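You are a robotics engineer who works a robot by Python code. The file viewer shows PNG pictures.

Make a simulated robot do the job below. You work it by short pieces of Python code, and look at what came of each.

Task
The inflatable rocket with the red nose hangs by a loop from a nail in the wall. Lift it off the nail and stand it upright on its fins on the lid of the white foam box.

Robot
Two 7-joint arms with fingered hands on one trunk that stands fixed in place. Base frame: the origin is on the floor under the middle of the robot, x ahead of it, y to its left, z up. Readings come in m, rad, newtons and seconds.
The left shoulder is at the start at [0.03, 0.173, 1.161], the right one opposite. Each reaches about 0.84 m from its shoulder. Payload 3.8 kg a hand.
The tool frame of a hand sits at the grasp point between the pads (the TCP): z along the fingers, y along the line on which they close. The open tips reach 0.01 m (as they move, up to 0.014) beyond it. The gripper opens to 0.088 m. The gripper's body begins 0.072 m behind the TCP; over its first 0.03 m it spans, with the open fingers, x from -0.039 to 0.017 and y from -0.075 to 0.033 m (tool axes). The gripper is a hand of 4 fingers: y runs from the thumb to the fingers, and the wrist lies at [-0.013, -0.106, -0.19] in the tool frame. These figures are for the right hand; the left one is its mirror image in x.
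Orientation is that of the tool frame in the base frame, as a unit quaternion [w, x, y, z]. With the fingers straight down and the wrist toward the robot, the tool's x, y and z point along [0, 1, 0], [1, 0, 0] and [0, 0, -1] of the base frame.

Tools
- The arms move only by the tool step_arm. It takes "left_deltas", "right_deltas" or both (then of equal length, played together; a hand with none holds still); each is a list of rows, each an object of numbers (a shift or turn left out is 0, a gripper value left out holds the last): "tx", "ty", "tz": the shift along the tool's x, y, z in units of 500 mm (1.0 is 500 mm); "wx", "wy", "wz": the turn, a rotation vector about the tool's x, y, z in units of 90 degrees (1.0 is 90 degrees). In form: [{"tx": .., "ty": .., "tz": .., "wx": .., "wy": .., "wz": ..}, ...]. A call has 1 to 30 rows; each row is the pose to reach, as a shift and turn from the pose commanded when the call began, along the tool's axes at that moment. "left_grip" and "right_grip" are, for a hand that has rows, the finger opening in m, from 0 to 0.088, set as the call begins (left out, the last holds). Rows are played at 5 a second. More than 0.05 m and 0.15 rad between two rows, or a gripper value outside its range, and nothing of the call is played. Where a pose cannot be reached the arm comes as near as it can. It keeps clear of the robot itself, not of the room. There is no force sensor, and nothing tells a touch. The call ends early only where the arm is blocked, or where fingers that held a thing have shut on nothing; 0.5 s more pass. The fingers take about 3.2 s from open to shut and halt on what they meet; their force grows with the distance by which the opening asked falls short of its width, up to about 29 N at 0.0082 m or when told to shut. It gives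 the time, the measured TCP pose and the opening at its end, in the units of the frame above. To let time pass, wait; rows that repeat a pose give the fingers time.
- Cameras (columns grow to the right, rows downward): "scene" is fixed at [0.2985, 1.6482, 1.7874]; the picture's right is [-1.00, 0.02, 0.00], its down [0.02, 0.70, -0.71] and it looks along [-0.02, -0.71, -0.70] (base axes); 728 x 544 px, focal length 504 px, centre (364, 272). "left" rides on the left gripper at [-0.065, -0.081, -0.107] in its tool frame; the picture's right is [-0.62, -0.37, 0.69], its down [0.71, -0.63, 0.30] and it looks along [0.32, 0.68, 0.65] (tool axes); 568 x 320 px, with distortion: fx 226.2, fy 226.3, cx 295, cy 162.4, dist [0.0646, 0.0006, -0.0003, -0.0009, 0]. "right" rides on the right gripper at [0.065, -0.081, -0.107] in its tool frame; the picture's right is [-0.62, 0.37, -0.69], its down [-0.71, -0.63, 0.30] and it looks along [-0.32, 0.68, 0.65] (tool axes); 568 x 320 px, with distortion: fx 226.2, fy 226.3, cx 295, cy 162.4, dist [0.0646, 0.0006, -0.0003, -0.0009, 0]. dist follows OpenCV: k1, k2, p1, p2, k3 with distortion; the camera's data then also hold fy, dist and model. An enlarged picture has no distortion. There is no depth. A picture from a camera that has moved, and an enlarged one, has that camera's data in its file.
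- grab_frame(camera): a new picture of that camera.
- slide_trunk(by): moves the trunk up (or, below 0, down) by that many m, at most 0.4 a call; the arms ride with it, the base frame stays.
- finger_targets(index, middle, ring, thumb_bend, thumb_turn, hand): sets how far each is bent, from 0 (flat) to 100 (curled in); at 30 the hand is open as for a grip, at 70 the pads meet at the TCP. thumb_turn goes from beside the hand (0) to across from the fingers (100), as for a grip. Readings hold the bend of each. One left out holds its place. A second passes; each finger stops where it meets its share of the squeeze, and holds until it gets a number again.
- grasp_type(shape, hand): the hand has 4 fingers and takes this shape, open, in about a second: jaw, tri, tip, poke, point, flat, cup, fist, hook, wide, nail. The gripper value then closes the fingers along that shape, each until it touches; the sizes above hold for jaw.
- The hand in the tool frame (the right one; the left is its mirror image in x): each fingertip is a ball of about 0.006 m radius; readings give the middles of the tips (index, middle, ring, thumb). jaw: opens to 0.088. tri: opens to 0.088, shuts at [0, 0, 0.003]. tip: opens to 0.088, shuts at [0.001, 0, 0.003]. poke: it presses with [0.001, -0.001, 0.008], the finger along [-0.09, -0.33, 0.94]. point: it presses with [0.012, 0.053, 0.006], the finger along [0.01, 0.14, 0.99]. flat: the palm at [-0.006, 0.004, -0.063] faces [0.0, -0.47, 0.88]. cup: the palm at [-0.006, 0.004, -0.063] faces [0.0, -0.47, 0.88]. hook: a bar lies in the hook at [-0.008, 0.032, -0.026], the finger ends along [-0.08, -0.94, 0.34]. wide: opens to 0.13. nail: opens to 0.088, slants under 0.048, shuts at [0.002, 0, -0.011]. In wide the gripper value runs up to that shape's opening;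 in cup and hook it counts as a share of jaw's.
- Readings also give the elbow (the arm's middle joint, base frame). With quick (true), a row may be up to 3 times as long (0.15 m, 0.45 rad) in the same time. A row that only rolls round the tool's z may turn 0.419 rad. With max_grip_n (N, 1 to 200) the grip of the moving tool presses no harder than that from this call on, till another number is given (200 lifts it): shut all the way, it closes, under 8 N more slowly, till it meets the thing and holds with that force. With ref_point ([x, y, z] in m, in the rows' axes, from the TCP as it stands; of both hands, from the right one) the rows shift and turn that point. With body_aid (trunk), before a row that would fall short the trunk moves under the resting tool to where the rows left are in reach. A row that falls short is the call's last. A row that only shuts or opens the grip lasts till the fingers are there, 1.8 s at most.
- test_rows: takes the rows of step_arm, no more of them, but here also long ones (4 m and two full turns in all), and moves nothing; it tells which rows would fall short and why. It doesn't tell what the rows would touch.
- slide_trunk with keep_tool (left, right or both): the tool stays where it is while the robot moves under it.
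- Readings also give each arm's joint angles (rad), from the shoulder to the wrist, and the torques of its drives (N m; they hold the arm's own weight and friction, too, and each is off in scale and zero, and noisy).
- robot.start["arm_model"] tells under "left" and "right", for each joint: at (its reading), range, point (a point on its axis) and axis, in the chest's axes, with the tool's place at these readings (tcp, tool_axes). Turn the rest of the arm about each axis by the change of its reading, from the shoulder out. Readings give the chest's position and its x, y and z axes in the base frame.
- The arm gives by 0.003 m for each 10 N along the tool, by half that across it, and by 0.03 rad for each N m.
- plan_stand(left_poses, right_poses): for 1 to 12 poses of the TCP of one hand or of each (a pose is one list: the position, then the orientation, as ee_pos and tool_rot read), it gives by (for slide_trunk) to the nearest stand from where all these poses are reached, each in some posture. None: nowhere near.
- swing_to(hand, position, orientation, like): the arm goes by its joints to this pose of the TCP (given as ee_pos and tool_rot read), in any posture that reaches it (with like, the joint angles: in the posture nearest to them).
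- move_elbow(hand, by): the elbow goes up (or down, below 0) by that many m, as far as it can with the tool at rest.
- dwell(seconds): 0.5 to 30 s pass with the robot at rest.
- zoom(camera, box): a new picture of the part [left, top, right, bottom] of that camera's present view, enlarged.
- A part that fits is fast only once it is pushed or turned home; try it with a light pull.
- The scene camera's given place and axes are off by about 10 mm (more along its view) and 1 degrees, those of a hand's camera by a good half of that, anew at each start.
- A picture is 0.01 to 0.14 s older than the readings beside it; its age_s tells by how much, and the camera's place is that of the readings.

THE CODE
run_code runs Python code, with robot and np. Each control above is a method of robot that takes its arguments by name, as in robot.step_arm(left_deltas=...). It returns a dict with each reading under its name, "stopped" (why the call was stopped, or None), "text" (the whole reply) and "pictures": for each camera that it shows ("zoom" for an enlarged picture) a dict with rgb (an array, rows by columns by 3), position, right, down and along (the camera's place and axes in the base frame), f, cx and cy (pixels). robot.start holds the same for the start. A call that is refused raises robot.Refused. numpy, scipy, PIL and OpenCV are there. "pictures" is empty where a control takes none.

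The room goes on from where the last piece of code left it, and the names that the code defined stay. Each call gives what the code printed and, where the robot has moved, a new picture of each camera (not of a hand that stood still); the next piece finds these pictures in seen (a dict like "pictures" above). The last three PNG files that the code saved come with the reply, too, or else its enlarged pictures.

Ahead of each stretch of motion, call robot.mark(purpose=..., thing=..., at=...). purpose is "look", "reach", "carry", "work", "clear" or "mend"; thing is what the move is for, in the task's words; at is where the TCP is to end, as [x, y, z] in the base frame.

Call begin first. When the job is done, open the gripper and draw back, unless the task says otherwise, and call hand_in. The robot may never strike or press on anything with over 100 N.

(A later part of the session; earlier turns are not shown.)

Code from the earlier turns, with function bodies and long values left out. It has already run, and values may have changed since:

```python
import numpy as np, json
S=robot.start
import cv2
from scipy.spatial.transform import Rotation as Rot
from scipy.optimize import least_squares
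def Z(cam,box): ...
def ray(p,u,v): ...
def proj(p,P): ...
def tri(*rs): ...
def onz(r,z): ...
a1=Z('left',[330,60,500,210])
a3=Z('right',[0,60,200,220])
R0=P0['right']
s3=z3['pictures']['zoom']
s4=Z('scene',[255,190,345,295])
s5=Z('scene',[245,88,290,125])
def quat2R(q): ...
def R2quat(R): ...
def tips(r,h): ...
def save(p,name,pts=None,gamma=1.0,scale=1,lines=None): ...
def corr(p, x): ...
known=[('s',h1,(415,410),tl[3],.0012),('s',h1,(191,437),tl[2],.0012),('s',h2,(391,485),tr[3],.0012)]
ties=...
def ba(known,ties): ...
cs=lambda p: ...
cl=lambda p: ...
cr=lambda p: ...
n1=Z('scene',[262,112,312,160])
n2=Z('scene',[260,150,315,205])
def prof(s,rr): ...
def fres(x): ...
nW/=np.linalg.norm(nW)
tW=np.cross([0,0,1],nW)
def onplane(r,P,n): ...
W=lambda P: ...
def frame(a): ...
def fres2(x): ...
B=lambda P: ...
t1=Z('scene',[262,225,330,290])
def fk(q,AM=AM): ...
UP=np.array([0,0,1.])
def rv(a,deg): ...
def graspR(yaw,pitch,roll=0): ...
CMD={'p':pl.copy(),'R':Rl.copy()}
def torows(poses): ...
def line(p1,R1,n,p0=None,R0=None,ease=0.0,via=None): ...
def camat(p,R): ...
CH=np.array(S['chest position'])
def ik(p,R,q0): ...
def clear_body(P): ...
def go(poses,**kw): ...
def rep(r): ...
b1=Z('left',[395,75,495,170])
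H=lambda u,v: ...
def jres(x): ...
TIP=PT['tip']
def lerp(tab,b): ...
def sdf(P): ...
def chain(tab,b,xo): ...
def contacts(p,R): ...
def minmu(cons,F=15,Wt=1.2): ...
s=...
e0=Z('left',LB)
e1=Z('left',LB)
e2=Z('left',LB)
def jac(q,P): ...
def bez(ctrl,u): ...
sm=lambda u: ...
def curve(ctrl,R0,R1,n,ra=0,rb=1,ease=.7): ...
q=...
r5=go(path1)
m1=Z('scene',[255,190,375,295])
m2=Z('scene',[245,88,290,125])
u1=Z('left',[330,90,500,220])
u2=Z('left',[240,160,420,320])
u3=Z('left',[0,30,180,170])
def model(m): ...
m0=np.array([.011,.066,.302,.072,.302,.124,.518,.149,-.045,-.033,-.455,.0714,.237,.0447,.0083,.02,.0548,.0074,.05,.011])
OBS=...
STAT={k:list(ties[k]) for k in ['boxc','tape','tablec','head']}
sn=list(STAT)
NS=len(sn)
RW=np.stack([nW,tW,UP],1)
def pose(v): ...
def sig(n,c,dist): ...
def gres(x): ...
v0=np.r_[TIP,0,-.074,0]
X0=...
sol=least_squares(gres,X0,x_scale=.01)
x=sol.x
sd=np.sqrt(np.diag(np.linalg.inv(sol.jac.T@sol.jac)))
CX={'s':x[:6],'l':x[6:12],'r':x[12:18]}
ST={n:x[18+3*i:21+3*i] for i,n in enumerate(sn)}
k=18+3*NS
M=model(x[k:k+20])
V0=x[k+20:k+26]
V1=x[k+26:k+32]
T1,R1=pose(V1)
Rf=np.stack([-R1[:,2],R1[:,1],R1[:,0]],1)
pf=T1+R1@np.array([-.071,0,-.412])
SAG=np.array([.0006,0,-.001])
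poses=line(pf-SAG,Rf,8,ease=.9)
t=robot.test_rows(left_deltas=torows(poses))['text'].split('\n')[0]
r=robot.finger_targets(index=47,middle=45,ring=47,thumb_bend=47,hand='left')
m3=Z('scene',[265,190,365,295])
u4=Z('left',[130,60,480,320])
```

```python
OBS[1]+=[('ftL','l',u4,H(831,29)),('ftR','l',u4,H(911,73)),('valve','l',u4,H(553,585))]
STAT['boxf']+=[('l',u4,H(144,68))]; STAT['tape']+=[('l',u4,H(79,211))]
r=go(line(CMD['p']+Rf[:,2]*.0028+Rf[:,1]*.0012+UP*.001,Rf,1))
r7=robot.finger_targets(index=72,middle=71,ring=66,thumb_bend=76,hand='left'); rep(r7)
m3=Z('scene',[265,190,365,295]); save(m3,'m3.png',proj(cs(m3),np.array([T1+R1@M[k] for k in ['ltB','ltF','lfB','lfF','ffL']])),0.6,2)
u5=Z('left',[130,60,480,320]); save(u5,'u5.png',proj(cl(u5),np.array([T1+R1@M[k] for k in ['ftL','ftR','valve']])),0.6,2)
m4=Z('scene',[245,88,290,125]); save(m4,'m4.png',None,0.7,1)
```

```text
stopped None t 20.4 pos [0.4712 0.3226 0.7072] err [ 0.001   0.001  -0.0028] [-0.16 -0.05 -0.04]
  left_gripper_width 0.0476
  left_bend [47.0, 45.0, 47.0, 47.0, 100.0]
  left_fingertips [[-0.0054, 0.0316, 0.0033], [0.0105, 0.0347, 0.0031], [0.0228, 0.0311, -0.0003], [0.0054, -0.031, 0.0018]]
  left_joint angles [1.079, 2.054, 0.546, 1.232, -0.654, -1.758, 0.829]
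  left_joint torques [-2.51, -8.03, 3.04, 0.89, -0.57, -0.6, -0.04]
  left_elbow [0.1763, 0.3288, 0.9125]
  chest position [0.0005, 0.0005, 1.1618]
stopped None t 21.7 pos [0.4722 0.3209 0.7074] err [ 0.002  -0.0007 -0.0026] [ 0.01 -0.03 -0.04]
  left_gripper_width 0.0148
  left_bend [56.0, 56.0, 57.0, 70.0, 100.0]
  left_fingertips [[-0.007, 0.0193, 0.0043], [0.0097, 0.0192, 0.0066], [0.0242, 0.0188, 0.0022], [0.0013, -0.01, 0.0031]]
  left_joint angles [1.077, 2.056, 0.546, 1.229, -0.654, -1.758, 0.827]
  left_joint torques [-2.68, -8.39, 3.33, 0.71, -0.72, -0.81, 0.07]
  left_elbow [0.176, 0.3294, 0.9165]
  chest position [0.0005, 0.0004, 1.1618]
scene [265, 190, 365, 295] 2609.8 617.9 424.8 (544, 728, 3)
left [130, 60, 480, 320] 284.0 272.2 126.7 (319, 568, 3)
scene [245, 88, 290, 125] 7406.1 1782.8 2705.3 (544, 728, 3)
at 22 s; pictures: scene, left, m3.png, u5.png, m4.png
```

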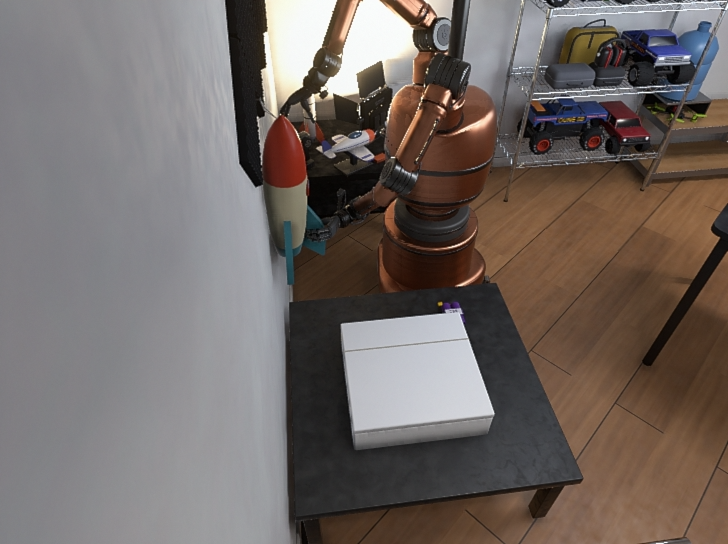

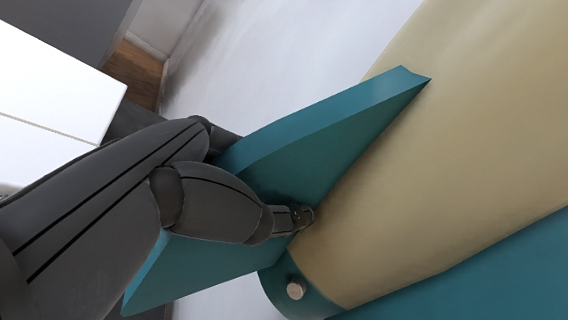

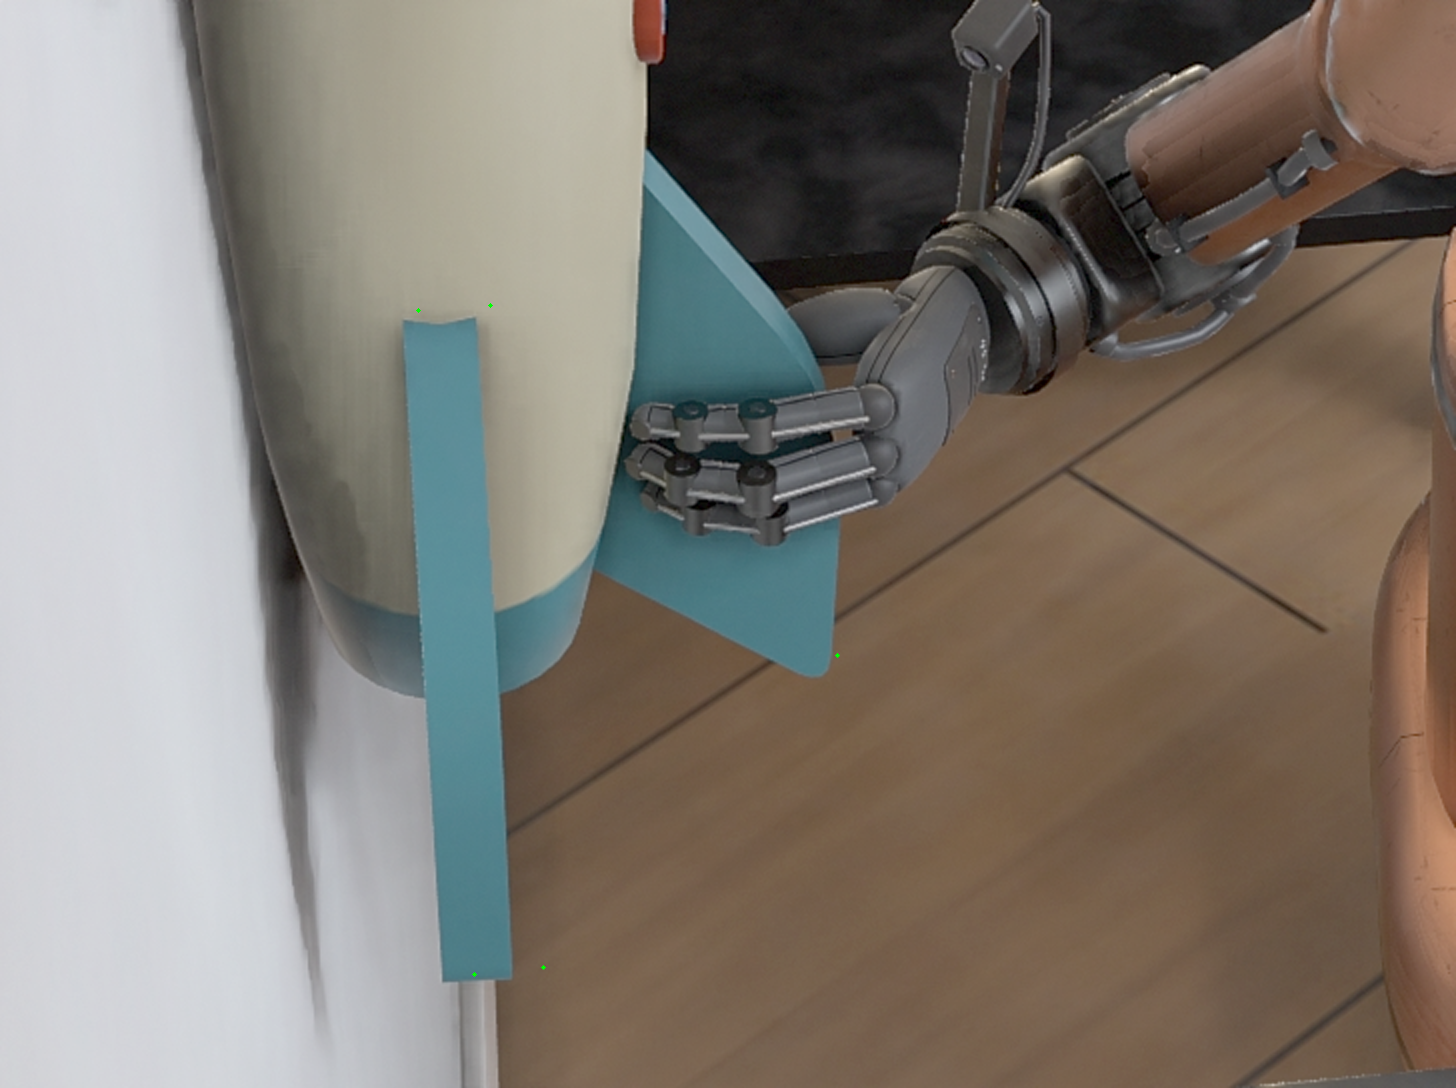

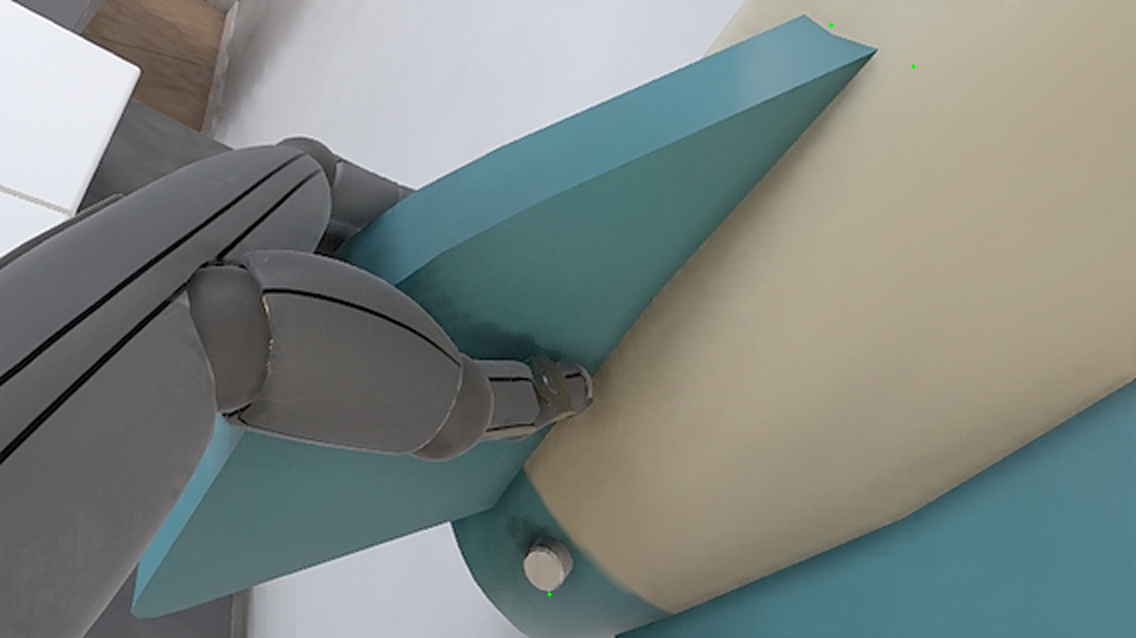

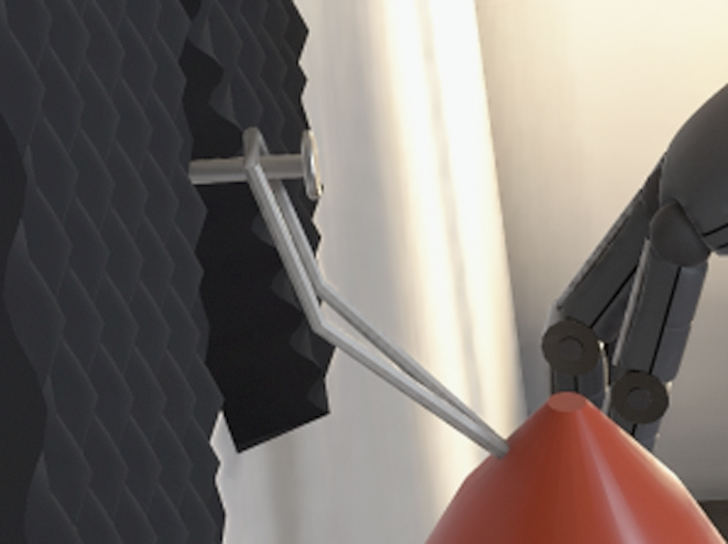

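```python
robot.mark(purpose='carry',thing='inflatable rocket',at=(CMD['p']+UP*.024-nW*.035).tolist())
r8=go(line(CMD['p']+UP*.023-nW*.002,Rf,8,ease=.9))
u6=Z('left',[130,60,480,320]); save(u6,'u6.png',[H(805,15),H(878,50),H(545,568)],0.6,2)
m5=Z('scene',[245,82,290,122]); save(m5,'m5.png',None,0.7,2)
```

```text
stopped None t 23.9 pos [0.4683 0.3219 0.7317] err [ 0.0001  0.0005 -0.0013] [-0.09  0.12  0.04]
  left_gripper_width 0.0148
  left_bend [56.0, 56.0, 57.0, 70.0, 100.0]
  left_fingertips [[-0.007, 0.0193, 0.0043], [0.0097, 0.0192, 0.0066], [0.0242, 0.0188, 0.0022], [0.0013, -0.01, 0.0031]]
  left_joint angles [1.1, 1.988, 0.543, 1.368, -0.651, -1.808, 0.775]
  left_joint torques [-2.96, -7.9, 3.79, 0.88, -0.66, -0.8, 0.04]
  left_elbow [0.1748, 0.3442, 0.9284]
  chest position [0.0004, 0.0005, 1.1618]
left [130, 60, 480, 320] 284.0 272.2 126.7 (319, 568, 3)
scene [245, 82, 290, 122] 6850.7 1676.4 2584.0 (544, 728, 3)
at 24 s; pictures: scene, left, u6.png, m5.png
```

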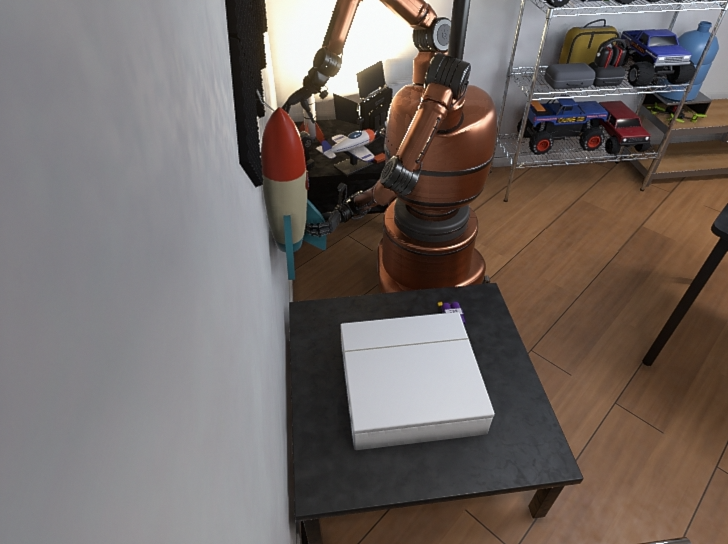

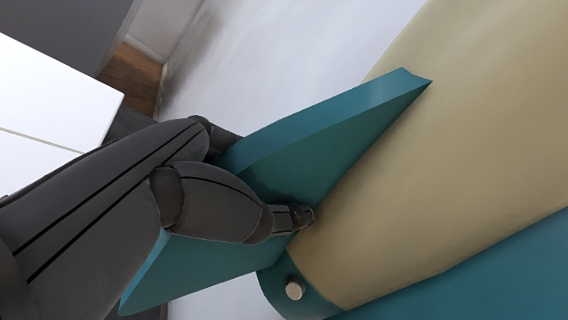

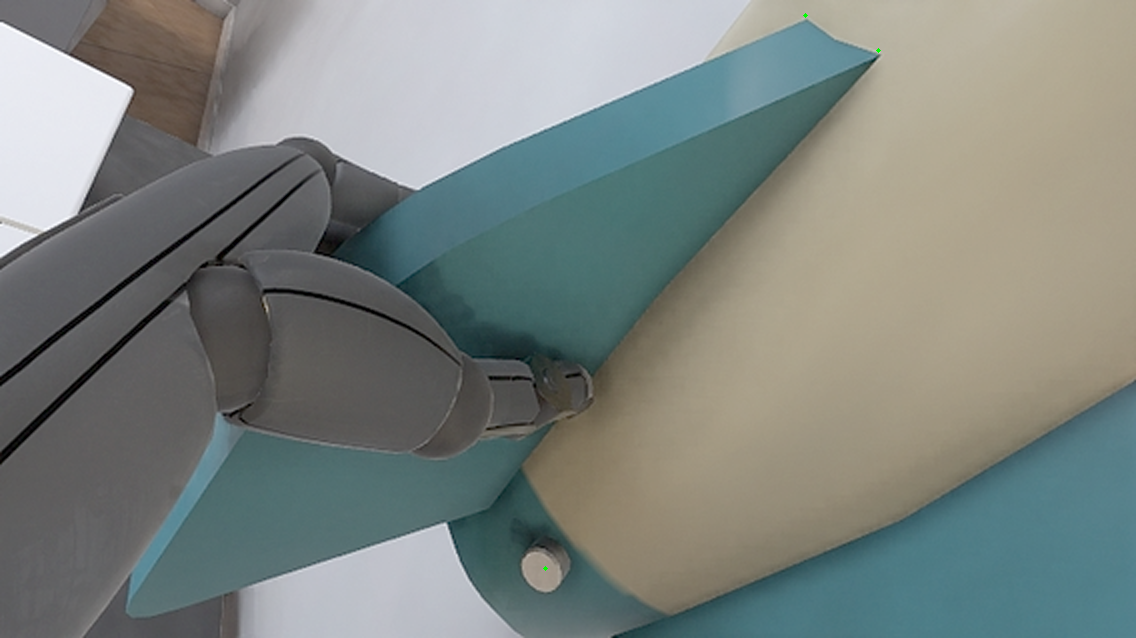

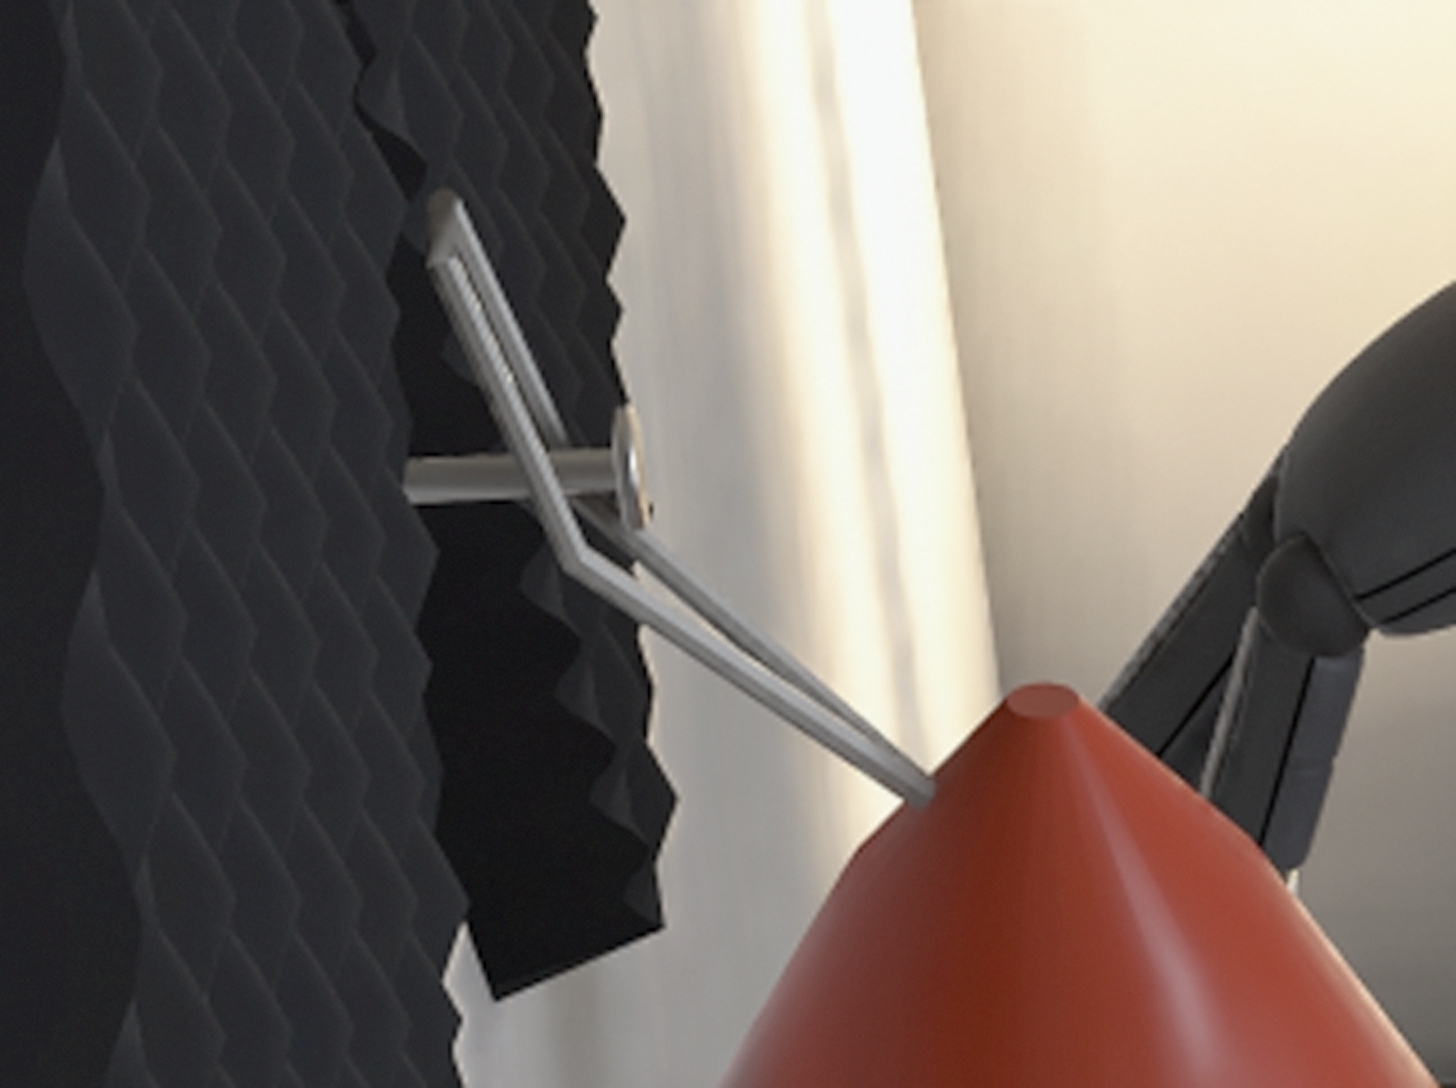

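```python
def subcorner(p,uv,name=None):
    return uv
def patch(p,uv,w=14,sc=10,gamma=.6):
    im=(255*(p['rgb']/255.)**gamma).astype(np.uint8)
    A=np.array([[sc,0,(w-uv[0]+.5)*sc-.5],[0,sc,(w-uv[1]+.5)*sc-.5]],float)
    o=cv2.warpAffine(im,A,(2*w*sc,2*w*sc),flags=cv2.INTER_CUBIC); cv2.circle(o,(w*sc,w*sc),2,(0,255,0),-1); return o
def track(pa,uv,pb,guess=None,w=8,srch=6):
    # returns where the patch at uv in pa lies in pb
    k=pb['f']/pa['f']; up=8
    if guess is None: guess=((uv[0]-pa['cx'])*k+pb['cx'],(uv[1]-pa['cy'])*k+pb['cy'])
    def cut(p,c,half,s):
        A=np.array([[s,0,half-(c[0]-.5)*s-.5],[0,s,half-(c[1]-.5)*s-.5]],float)
        return cv2.warpAffine(p['rgb'].astype(np.float32),A,(2*half,2*half),flags=cv2.INTER_CUBIC,borderMode=cv2.BORDER_REPLICATE)
    a=cut(pa,uv,w*up,up); b=cut(pb,guess,(w+srch)*up,up/k)
    m=cv2.matchTemplate(b,a,cv2.TM_CCOEFF_NORMED); _,sc_,_,loc=cv2.minMaxLoc(m)
    return np.array(guess)+(np.array(loc)-srch*up)/up*k,sc_
def fitpose(ob,v0,MM=None,extra=None,ss=1):
    MM=M if MM is None else MM
    rays=[(n,c,ray(corr(p,CX[c]),*uv)) for n,c,p,uv in ob]
    def f(v):
        T,R=pose(v); r=[]
        for n,c,(o,d) in rays:
            P=T+R@MM[n]; r+=list(np.cross(P-o,d)/sig(n,c,np.linalg.norm(P-o))/ss)
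        if extra: r+=list(extra(T,R))
        return np.array(r)
    s=least_squares(f,v0,x_scale=.01); sd=np.sqrt(np.diag(np.linalg.inv(s.jac.T@s.jac)))
    print('cost',round(s.cost,1),'T',s.x[:3],'rot(n,t,up)',np.degrees(s.x[3:]).round(2),'sd',sd[:3],np.degrees(sd[3:]).round(2)); return s.x
tipA,_=track(s5,(581,406),m4,(566,402),w=22); print('tip A',tipA,_)
obA=[('ftL','l',u5,H(805,15)),('ftR','l',u5,H(878,50)),('valve','l',u5,H(545,568)),('ffR','l',u5,H(133,614)),
 ('ltB','s',m3,H(404,320)),('ltF','s',m3,H(476,317)),('lfB','s',m3,H(443,981)),('lfF','s',m3,H(512,979)),('ffL','s',m3,H(825,673)),
 ('tip','s',m4,tipA),('k1','s',m4,(319,326)),('k2','s',m4,(323,289))]
VA=fitpose(obA,V1); TA,RA=pose(VA)
m6=Z('scene',[265,190,365,295])
pA,RhA=np.array(r7['left_ee_pos']),quat2R(r7['left_tool_rot']); pB,RhB=np.array(r8['left_ee_pos']),quat2R(r8['left_tool_rot'])
MA={}; obB=[]
for n,c,p,uv in obA:
    o,d=ray(corr(p,CX[c]),*uv); P=TA+RA@M[n]; P=o+d*((P-o)@d); MA[n]=(P-TA)@RA
    if c=='l': q,s=track(p,uv,u6,w=6 if n!='valve' else 15); pb=u6
    elif p is m3: q,s=track(p,uv,m6,proj(cs(m6),P+pB-pA)[0],w=7,srch=9); pb=m6
    elif n=='tip': q,s=track(p,uv,m5,(521.5,350),w=18); pb=m5
    elif n=='k1': q,s=np.array(H(574,563)),1; pb=m5
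    else: continue
    print(n,np.array(uv),q,round(s,3)); obB.append((n,c,pb,q))
VB=fitpose(obB,VA,MA,ss=.4); TB,RB_=pose(VB)
km=(M['k1']+M['k2'])/2; cm=(M['c1']+M['c2'])/2
for nm,v in [('0',V0),('1',V1),('A',VA),('B',VB)]:
    T,R=pose(v); print(nm,'kink-head',(T+R@km-ST['head'])@RW,'top-head',(T+R@cm-ST['head'])@RW)
def inhand(T,R,r):
    p,Rh=np.array(r['left_ee_pos']),quat2R(r['left_tool_rot']); return Rh.T@(T-p),Rh.T@R
ta,Ra=inhand(TA,RA,r7); tb,Rb=inhand(TB,RB_,r8); print('turn in hand',np.degrees(Rot.from_matrix(Ra.T@Rb).as_rotvec()),'tcp in body',-Ra.T@ta,-Rb.T@tb)
```

```text
tip A [569.125 402.25 ] 0.8737920522689819
cost 2.8 T [0.5131 0.3351 1.124 ] rot(n,t,up) [-0.2  -3.65  0.71] sd [0.0004 0.0011 0.0004] [0.18 0.08 0.33]
scene [265, 190, 365, 295] 2609.8 617.9 424.8 (544, 728, 3)
ftL [402.5   7.5] [403.75    9.875] 0.993
ftR [439.  25.] [440.125  27.625] 0.988
valve [272.5 284. ] [271.375 284.375] 0.984
ffR [ 66.5 307. ] [ 63.75  306.625] 0.961
ltB [202. 160.] [200.7557 130.7518] 0.987
ltF [238.  158.5] [236.7842 128.796 ] 0.983
lfB [221.5 490.5] [225.4944 465.7361] 0.897
lfF [256.  489.5] [260.3598 464.3991] 0.99
ffL [412.5 336.5] [417.5315 309.5419] 0.895
tip [569.125 402.25 ] [523.1188 355.55  ] -0.127
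k1 [319 326] [287.  281.5] 1
cost 8.5 T [0.516  0.3391 1.1481] rot(n,t,up) [-0.52 -2.72  0.72] sd [0.0002 0.0005 0.0002] [0.08 0.04 0.13]
0 kink-head [-0.0008  0.0002 -0.0273] top-head [0.0072 0.0003 0.0037]
1 kink-head [ 0.0047 -0.0031 -0.0267] top-head [ 0.0133 -0.0027  0.0042]
A kink-head [ 0.002   0.0042 -0.0253] top-head [0.0104 0.0045 0.0057]
B kink-head [ 0.0057  0.008  -0.002 ] top-head [0.0146 0.0084 0.0288]
turn in hand [-0.239   0.7615 -0.0677] tcp in body [-0.0687 -0.0075 -0.4131] [-0.0692 -0.0073 -0.4136]
at 24 s; pictures: 095_zoom.png
```

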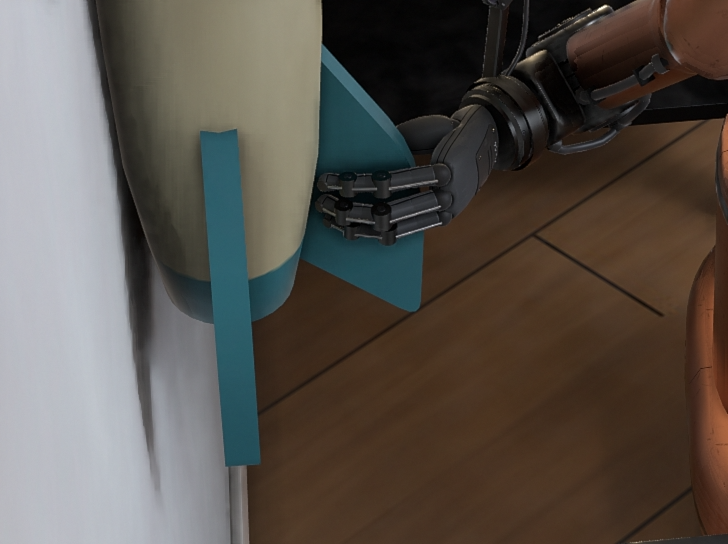

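```python
AMR=S['arm_model']['right']; qr=np.array(r8['right_joint angles']); pr0=np.array(S['right_ee_pos']); Rr0=quat2R(S['right_tool_rot'])
camTr=Rr0.T@(R0['position']-pr0); camRr=Rr0.T@np.stack([R0['right'],R0['down'],R0['along']],1)
def camatr(p,R):
    q=dict(R0); q['position']=p+R@camTr; q['right'],q['down'],q['along']=(R@camRr).T; return cr(q)
HEAD=ST['head']; WALL=HEAD@nW+.04
rp=np.array([(.005,.05,.003),(-.023,.05,0),(0,-.05,0),(.065,-.081,-.107),(-.013,-.106,-.19),(0,.03,-.066)])
lo,hi=np.array(AMR['range']).T
def ev(q):
    p,R,pts=fk(q,AMR); p=p+CH; c=camatr(p,R); d=HEAD-c['position']; dc=np.array([d@c['right'],d@c['down'],d@c['along']]); P=p+rp@R.T
    return p,R,pts+CH,d,dc/np.linalg.norm(dc),P
for tgt in [(130,50),(200,45),(300,45),(420,45),(80,120)]:
    td=np.array([(tgt[0]-295)/226,(tgt[1]-162)/226,1]); td/=np.linalg.norm(td)
    def f(q):
        p,R,pts,d,dc,P=ev(q)
        return np.r_[(q-qr),(dc-td)*15,np.maximum(0,P@nW-(WALL-.11))*100,np.maximum(0,.16-np.linalg.norm((P-TB)[:,:2],axis=1))*100,np.maximum(0,P[:,1]-.2)*50,max(0,np.arctan2(d@tW,d@nW)-np.radians(35))*5]
    s=least_squares(f,qr,bounds=(lo+.1,hi-.1)); p,R,pts,d,dc,P=ev(s.x)
    print(tgt,round(s.cost,2),s.x.round(2),p,round(np.degrees(Rot.from_matrix(Rr0.T@R).magnitude())),'cam',HEAD-d,proj(camatr(p,R),HEAD).round(),'elbow',pts[3].round(2),'wrist',pts[5].round(2))
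    if tgt==(200,45): prL,RrL=p,R
```

```text
(130, 50) 0.12 [-0.75  0.49  0.11  1.88  1.7  -0.67 -1.11] [0.4551 0.1501 1.1947] 24 cam [0.3561 0.1884 1.3004] [[121.  44.]] elbow [ 0.16 -0.15  1.46] wrist [0.31 0.09 1.34]
(200, 45) 0.09 [-0.72  0.52  0.12  1.89  1.6  -0.55 -1.21] [0.4521 0.1691 1.1771] 22 cam [0.3426 0.1944 1.276 ] [[197.  41.]] elbow [ 0.17 -0.14  1.45] wrist [0.32 0.09 1.33]
(300, 45) 0.14 [-0.78  0.5   0.15  2.04  1.49 -0.54 -1.33] [0.3937 0.1757 1.1477] 28 cam [0.2732 0.1902 1.2355] [[300.  43.]] elbow [ 0.16 -0.14  1.46] wrist [0.27 0.09 1.31]
(420, 45) 0.17 [-0.84  0.67  0.09  2.09  1.32 -0.61 -1.51] [0.3845 0.1645 1.0661] 45 cam [0.2519 0.1777 1.1344] [[425.  40.]] elbow [ 0.18 -0.09  1.44] wrist [0.26 0.11 1.24]
(80, 120) 0.19 [-0.8   0.37  0.11  1.86  1.63 -0.78 -1.15] [0.4597 0.1316 1.2714] 30 cam [0.3448 0.1755 1.3568] [[ 67. 117.]] elbow [ 0.13 -0.17  1.47] wrist [0.29 0.08 1.39]
at 24 s; pictures: none, as the robot has not moved
```

```python
pp=line(prL,RrL,8,pr0,Rr0,ease=.7,via=(pr0+prL)/2-nW*.025)
print(WALL,((pr0+rp@Rr0.T)@nW).max(),[((p+rp@R.T)@nW).max().round(3) for p,R in pp])
def rows_from(p0,R0_,poses):
    return [dict(zip(['tx','ty','tz','wx','wy','wz'],map(float,np.r_[R0_.T@(p-p0)/.5,Rot.from_matrix(R0_.T@R).as_rotvec()/(np.pi/2)]))) for p,R in poses]
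rows=rows_from(pr0,Rr0,pp)
t=robot.test_rows(right_deltas=rows)['text'].split('\n')[0]; print(t); assert t.startswith('every')
robot.mark(purpose='look',thing='loop on the nail',at=prL.tolist())
r9=robot.step_arm(right_deltas=rows); rep(r9); print(r9['right_ee_pos'])
uv=proj(camatr(np.array(r9['right_ee_pos']),quat2R(r9['right_tool_rot'])),HEAD)[0]
RBX=[int(uv[0])-55,max(0,int(uv[1])-35),int(uv[0])+55,max(0,int(uv[1])-35)+75]
w1=Z('right',RBX); save(w1,'w1.png',proj(cr(w1),HEAD),.8,2)
u7=Z('left',[130,60,480,320]); save(u7,'u7.png',[(403.75,9.9),(440.1,27.6),(271.4,284.4),(63.75,306.6)],0.6,2)
m7=Z('scene',[245,82,290,122]); save(m7,'m7.png',None,0.7,2)
```

```text
0.6279618411951111 0.5530624919512406 [np.float64(0.548), np.float64(0.539), np.float64(0.53), np.float64(0.523), np.float64(0.518), np.float64(0.517), np.float64(0.517), np.float64(0.518)]
every row is in reach
stopped None t 26.0 pos [0.4686 0.3216 0.7318] err [ 0.0004  0.0002 -0.0012] [-0.09  0.04  0.03]
  left_gripper_width 0.0148
  left_bend [56.0, 56.0, 57.0, 70.0, 100.0]
  left_fingertips [[-0.007, 0.0193, 0.0043], [0.0097, 0.0192, 0.0066], [0.0242, 0.0188, 0.0022], [0.0013, -0.01, 0.0031]]
  left_joint angles [1.098, 1.988, 0.543, 1.368, -0.651, -1.808, 0.773]
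  left_joint torques [-2.4, -8.58, 3.55, 1.27, -0.68, -0.79, 0.07]
  left_elbow [0.1728, 0.3467, 0.9253]
  chest position [0.0004, 0.0004, 1.1618]
[0.4518, 0.1701, 1.1768]
right [142, 6, 252, 81] 988.3 696.9 661.6 (319, 568, 3)
left [130, 60, 480, 320] 284.0 272.2 126.7 (319, 568, 3)
scene [245, 82, 290, 122] 6850.7 1676.4 2584.0 (544, 728, 3)
at 26 s; pictures: scene, right, w1.png, u7.png, m7.png
```

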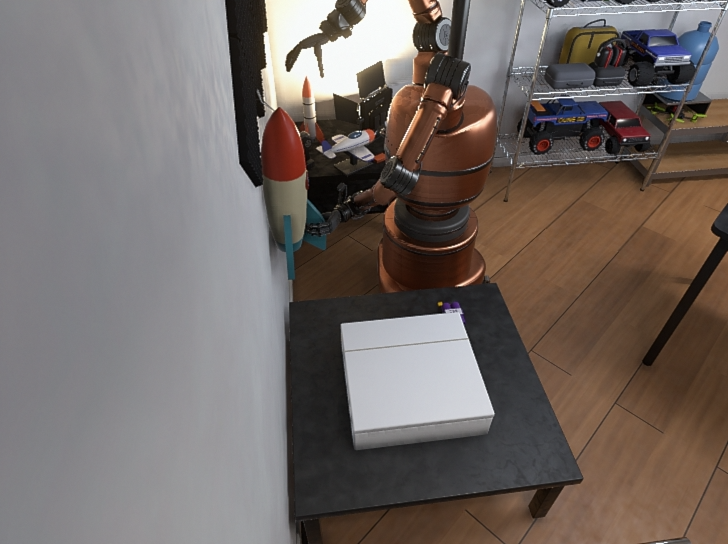

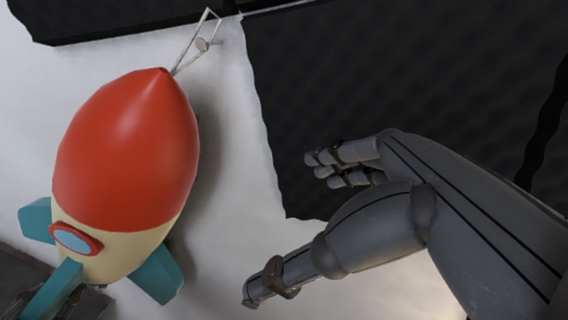

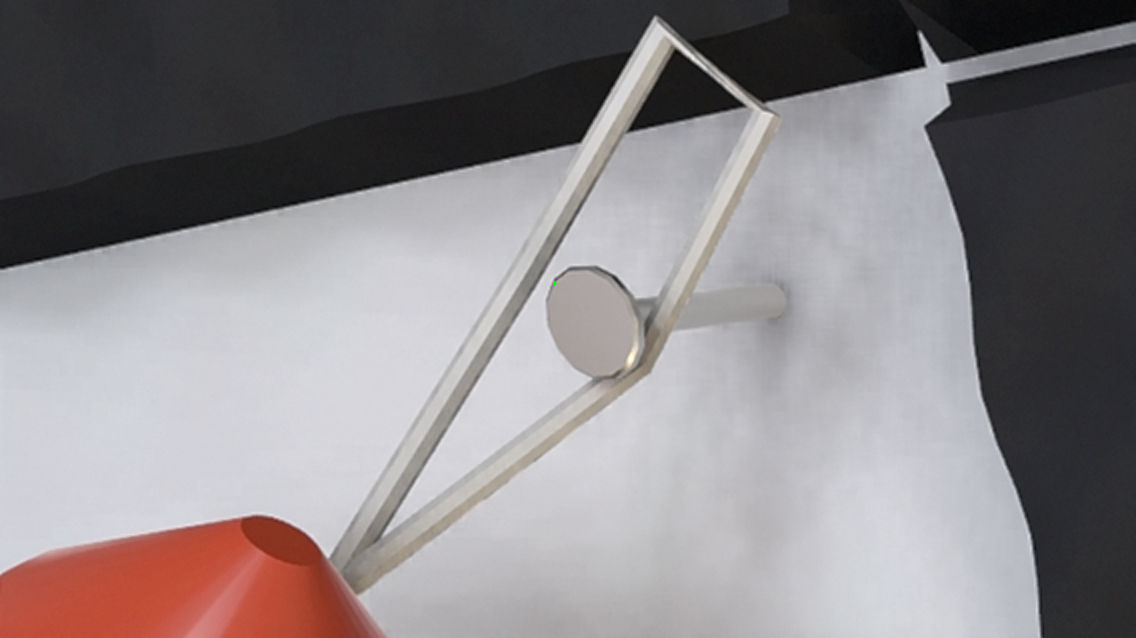

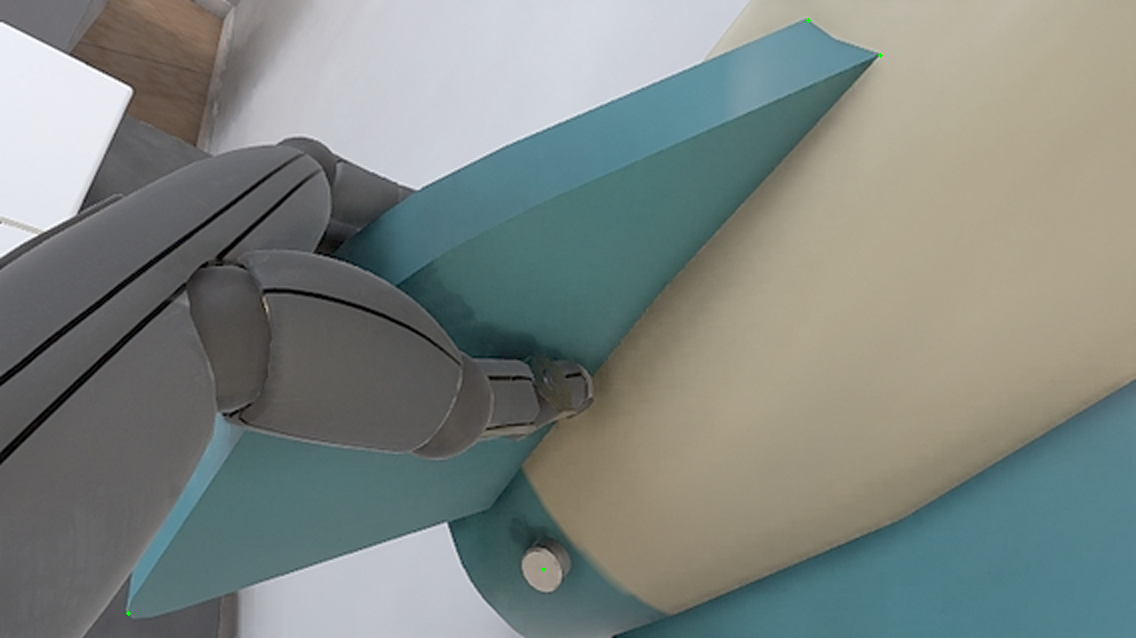

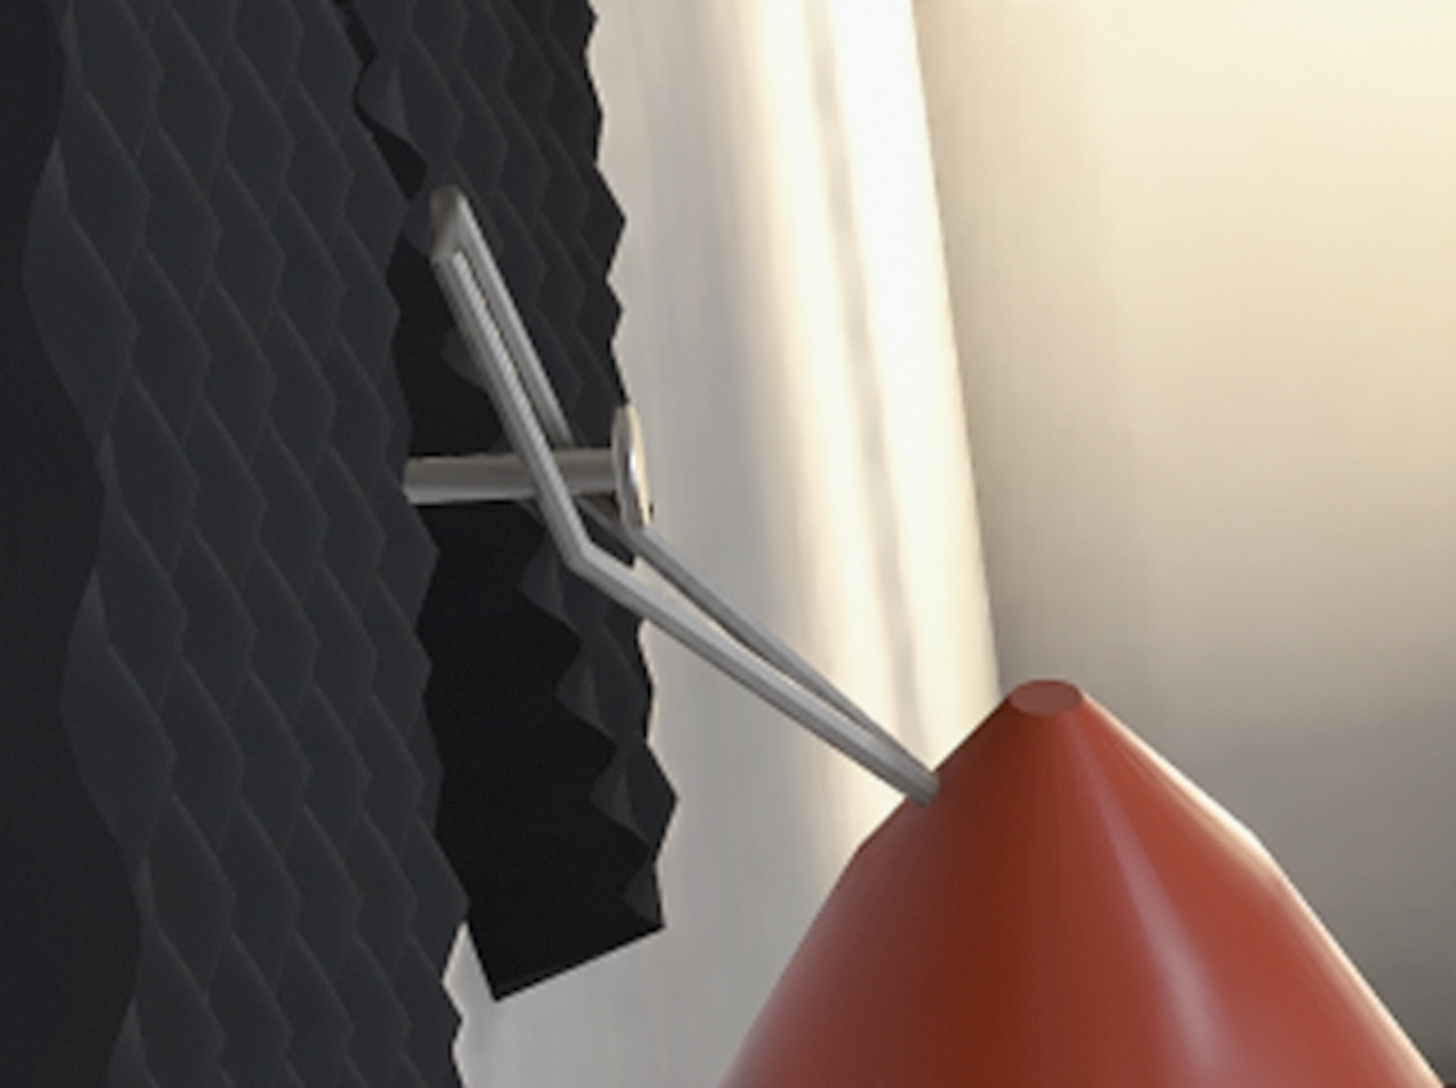

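```python
def anchor(p,uv,P):
    o,d=ray(p,*uv); q=dict(p); q['position']=o+(P-o)-d*((P-o)@d); return q
def looppos(ps,hs,pr,hr,pts):
    a=anchor(cs(ps),H(*hs),HEAD); b=anchor(cr(pr),H(*hr),HEAD); out={}
    for n,(us,ur) in pts.items():
        X,e=tri(ray(a,*H(*us)),ray(b,*H(*ur))); out[n]=X; print(n,((X-HEAD)@RW*1000).round(1),round(e[0]*1000,2))
    return out,a,b
lp,ca,cb=looppos(m7,(636,467),w1,(592,323),dict(c1=((445,258),(659,30)),c2=((447,197),(765,117)),k1=((578,561),(530,272)),k2=((584,497),(643,364)),tip=((1047,697),(280,540))))
print('nail base',((onplane(ray(cb,*H(778,300)),HEAD,UP)-HEAD)@RW*1000))
print([((onplane(ray(cb,*H(*uv)),HEAD,nW)-HEAD)@RW*1000).round(1) for uv in [(556,278),(547,305),(580,266),(638,360),(645,335),(600,378)]])
```

```text
c1 [14.4 11.9 27.6] 0.24
c2 [14.6 -2.6 27.4] 0.11
k1 [ 6.3 12.3 -3.2] 0.46
k2 [ 6.3 -3.8 -3.8] 0.81
tip [-37.9   3.4 -25.3] 0.14
nail base [42.6652 -0.5468  0.    ]
[array([0. , 5.7, 1.6]), array([ 0. ,  5.5, -1.8]), array([0. , 3.6, 4.7]), array([ 0. , -6.5, -0. ]), array([ 0. , -6.1,  3. ]), array([-0. , -3.2, -4.9])]
at 26 s; pictures: none, as the robot has not moved
```

```python
robot.mark(purpose='carry',thing='inflatable rocket',at=(CMD['p']-tW*.0045-nW*.035).tolist())
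r10=go(line(CMD['p']-tW*.0045-nW*.001,Rf,3,ease=.8))
w2=Z('right',RBX); save(w2,'w2.png',None,.8,2)
m8=Z('scene',[245,82,290,122]); save(m8,'m8.png',None,0.7,2)
```

```text
stopped None t 27.0 pos [0.4679 0.3162 0.7314] err [ 0.0002 -0.0006 -0.0016] [-0.09  0.04  0.03]
  left_gripper_width 0.0148
  left_bend [56.0, 56.0, 57.0, 70.0, 100.0]
  left_fingertips [[-0.007, 0.0193, 0.0043], [0.0097, 0.0192, 0.0066], [0.0242, 0.0188, 0.0022], [0.0013, -0.01, 0.0031]]
  left_joint angles [1.093, 1.997, 0.543, 1.367, -0.651, -1.815, 0.771]
  left_joint torques [-2.62, -8.0, 3.49, 0.98, -0.73, -0.8, 0.1]
  left_elbow [0.1756, 0.3471, 0.9259]
  chest position [0.0004, 0.0004, 1.1618]
right [142, 6, 252, 81] 988.3 696.9 661.6 (319, 568, 3)
scene [245, 82, 290, 122] 6850.7 1676.4 2584.0 (544, 728, 3)
at 27 s; pictures: scene, left, w2.png, m8.png
```

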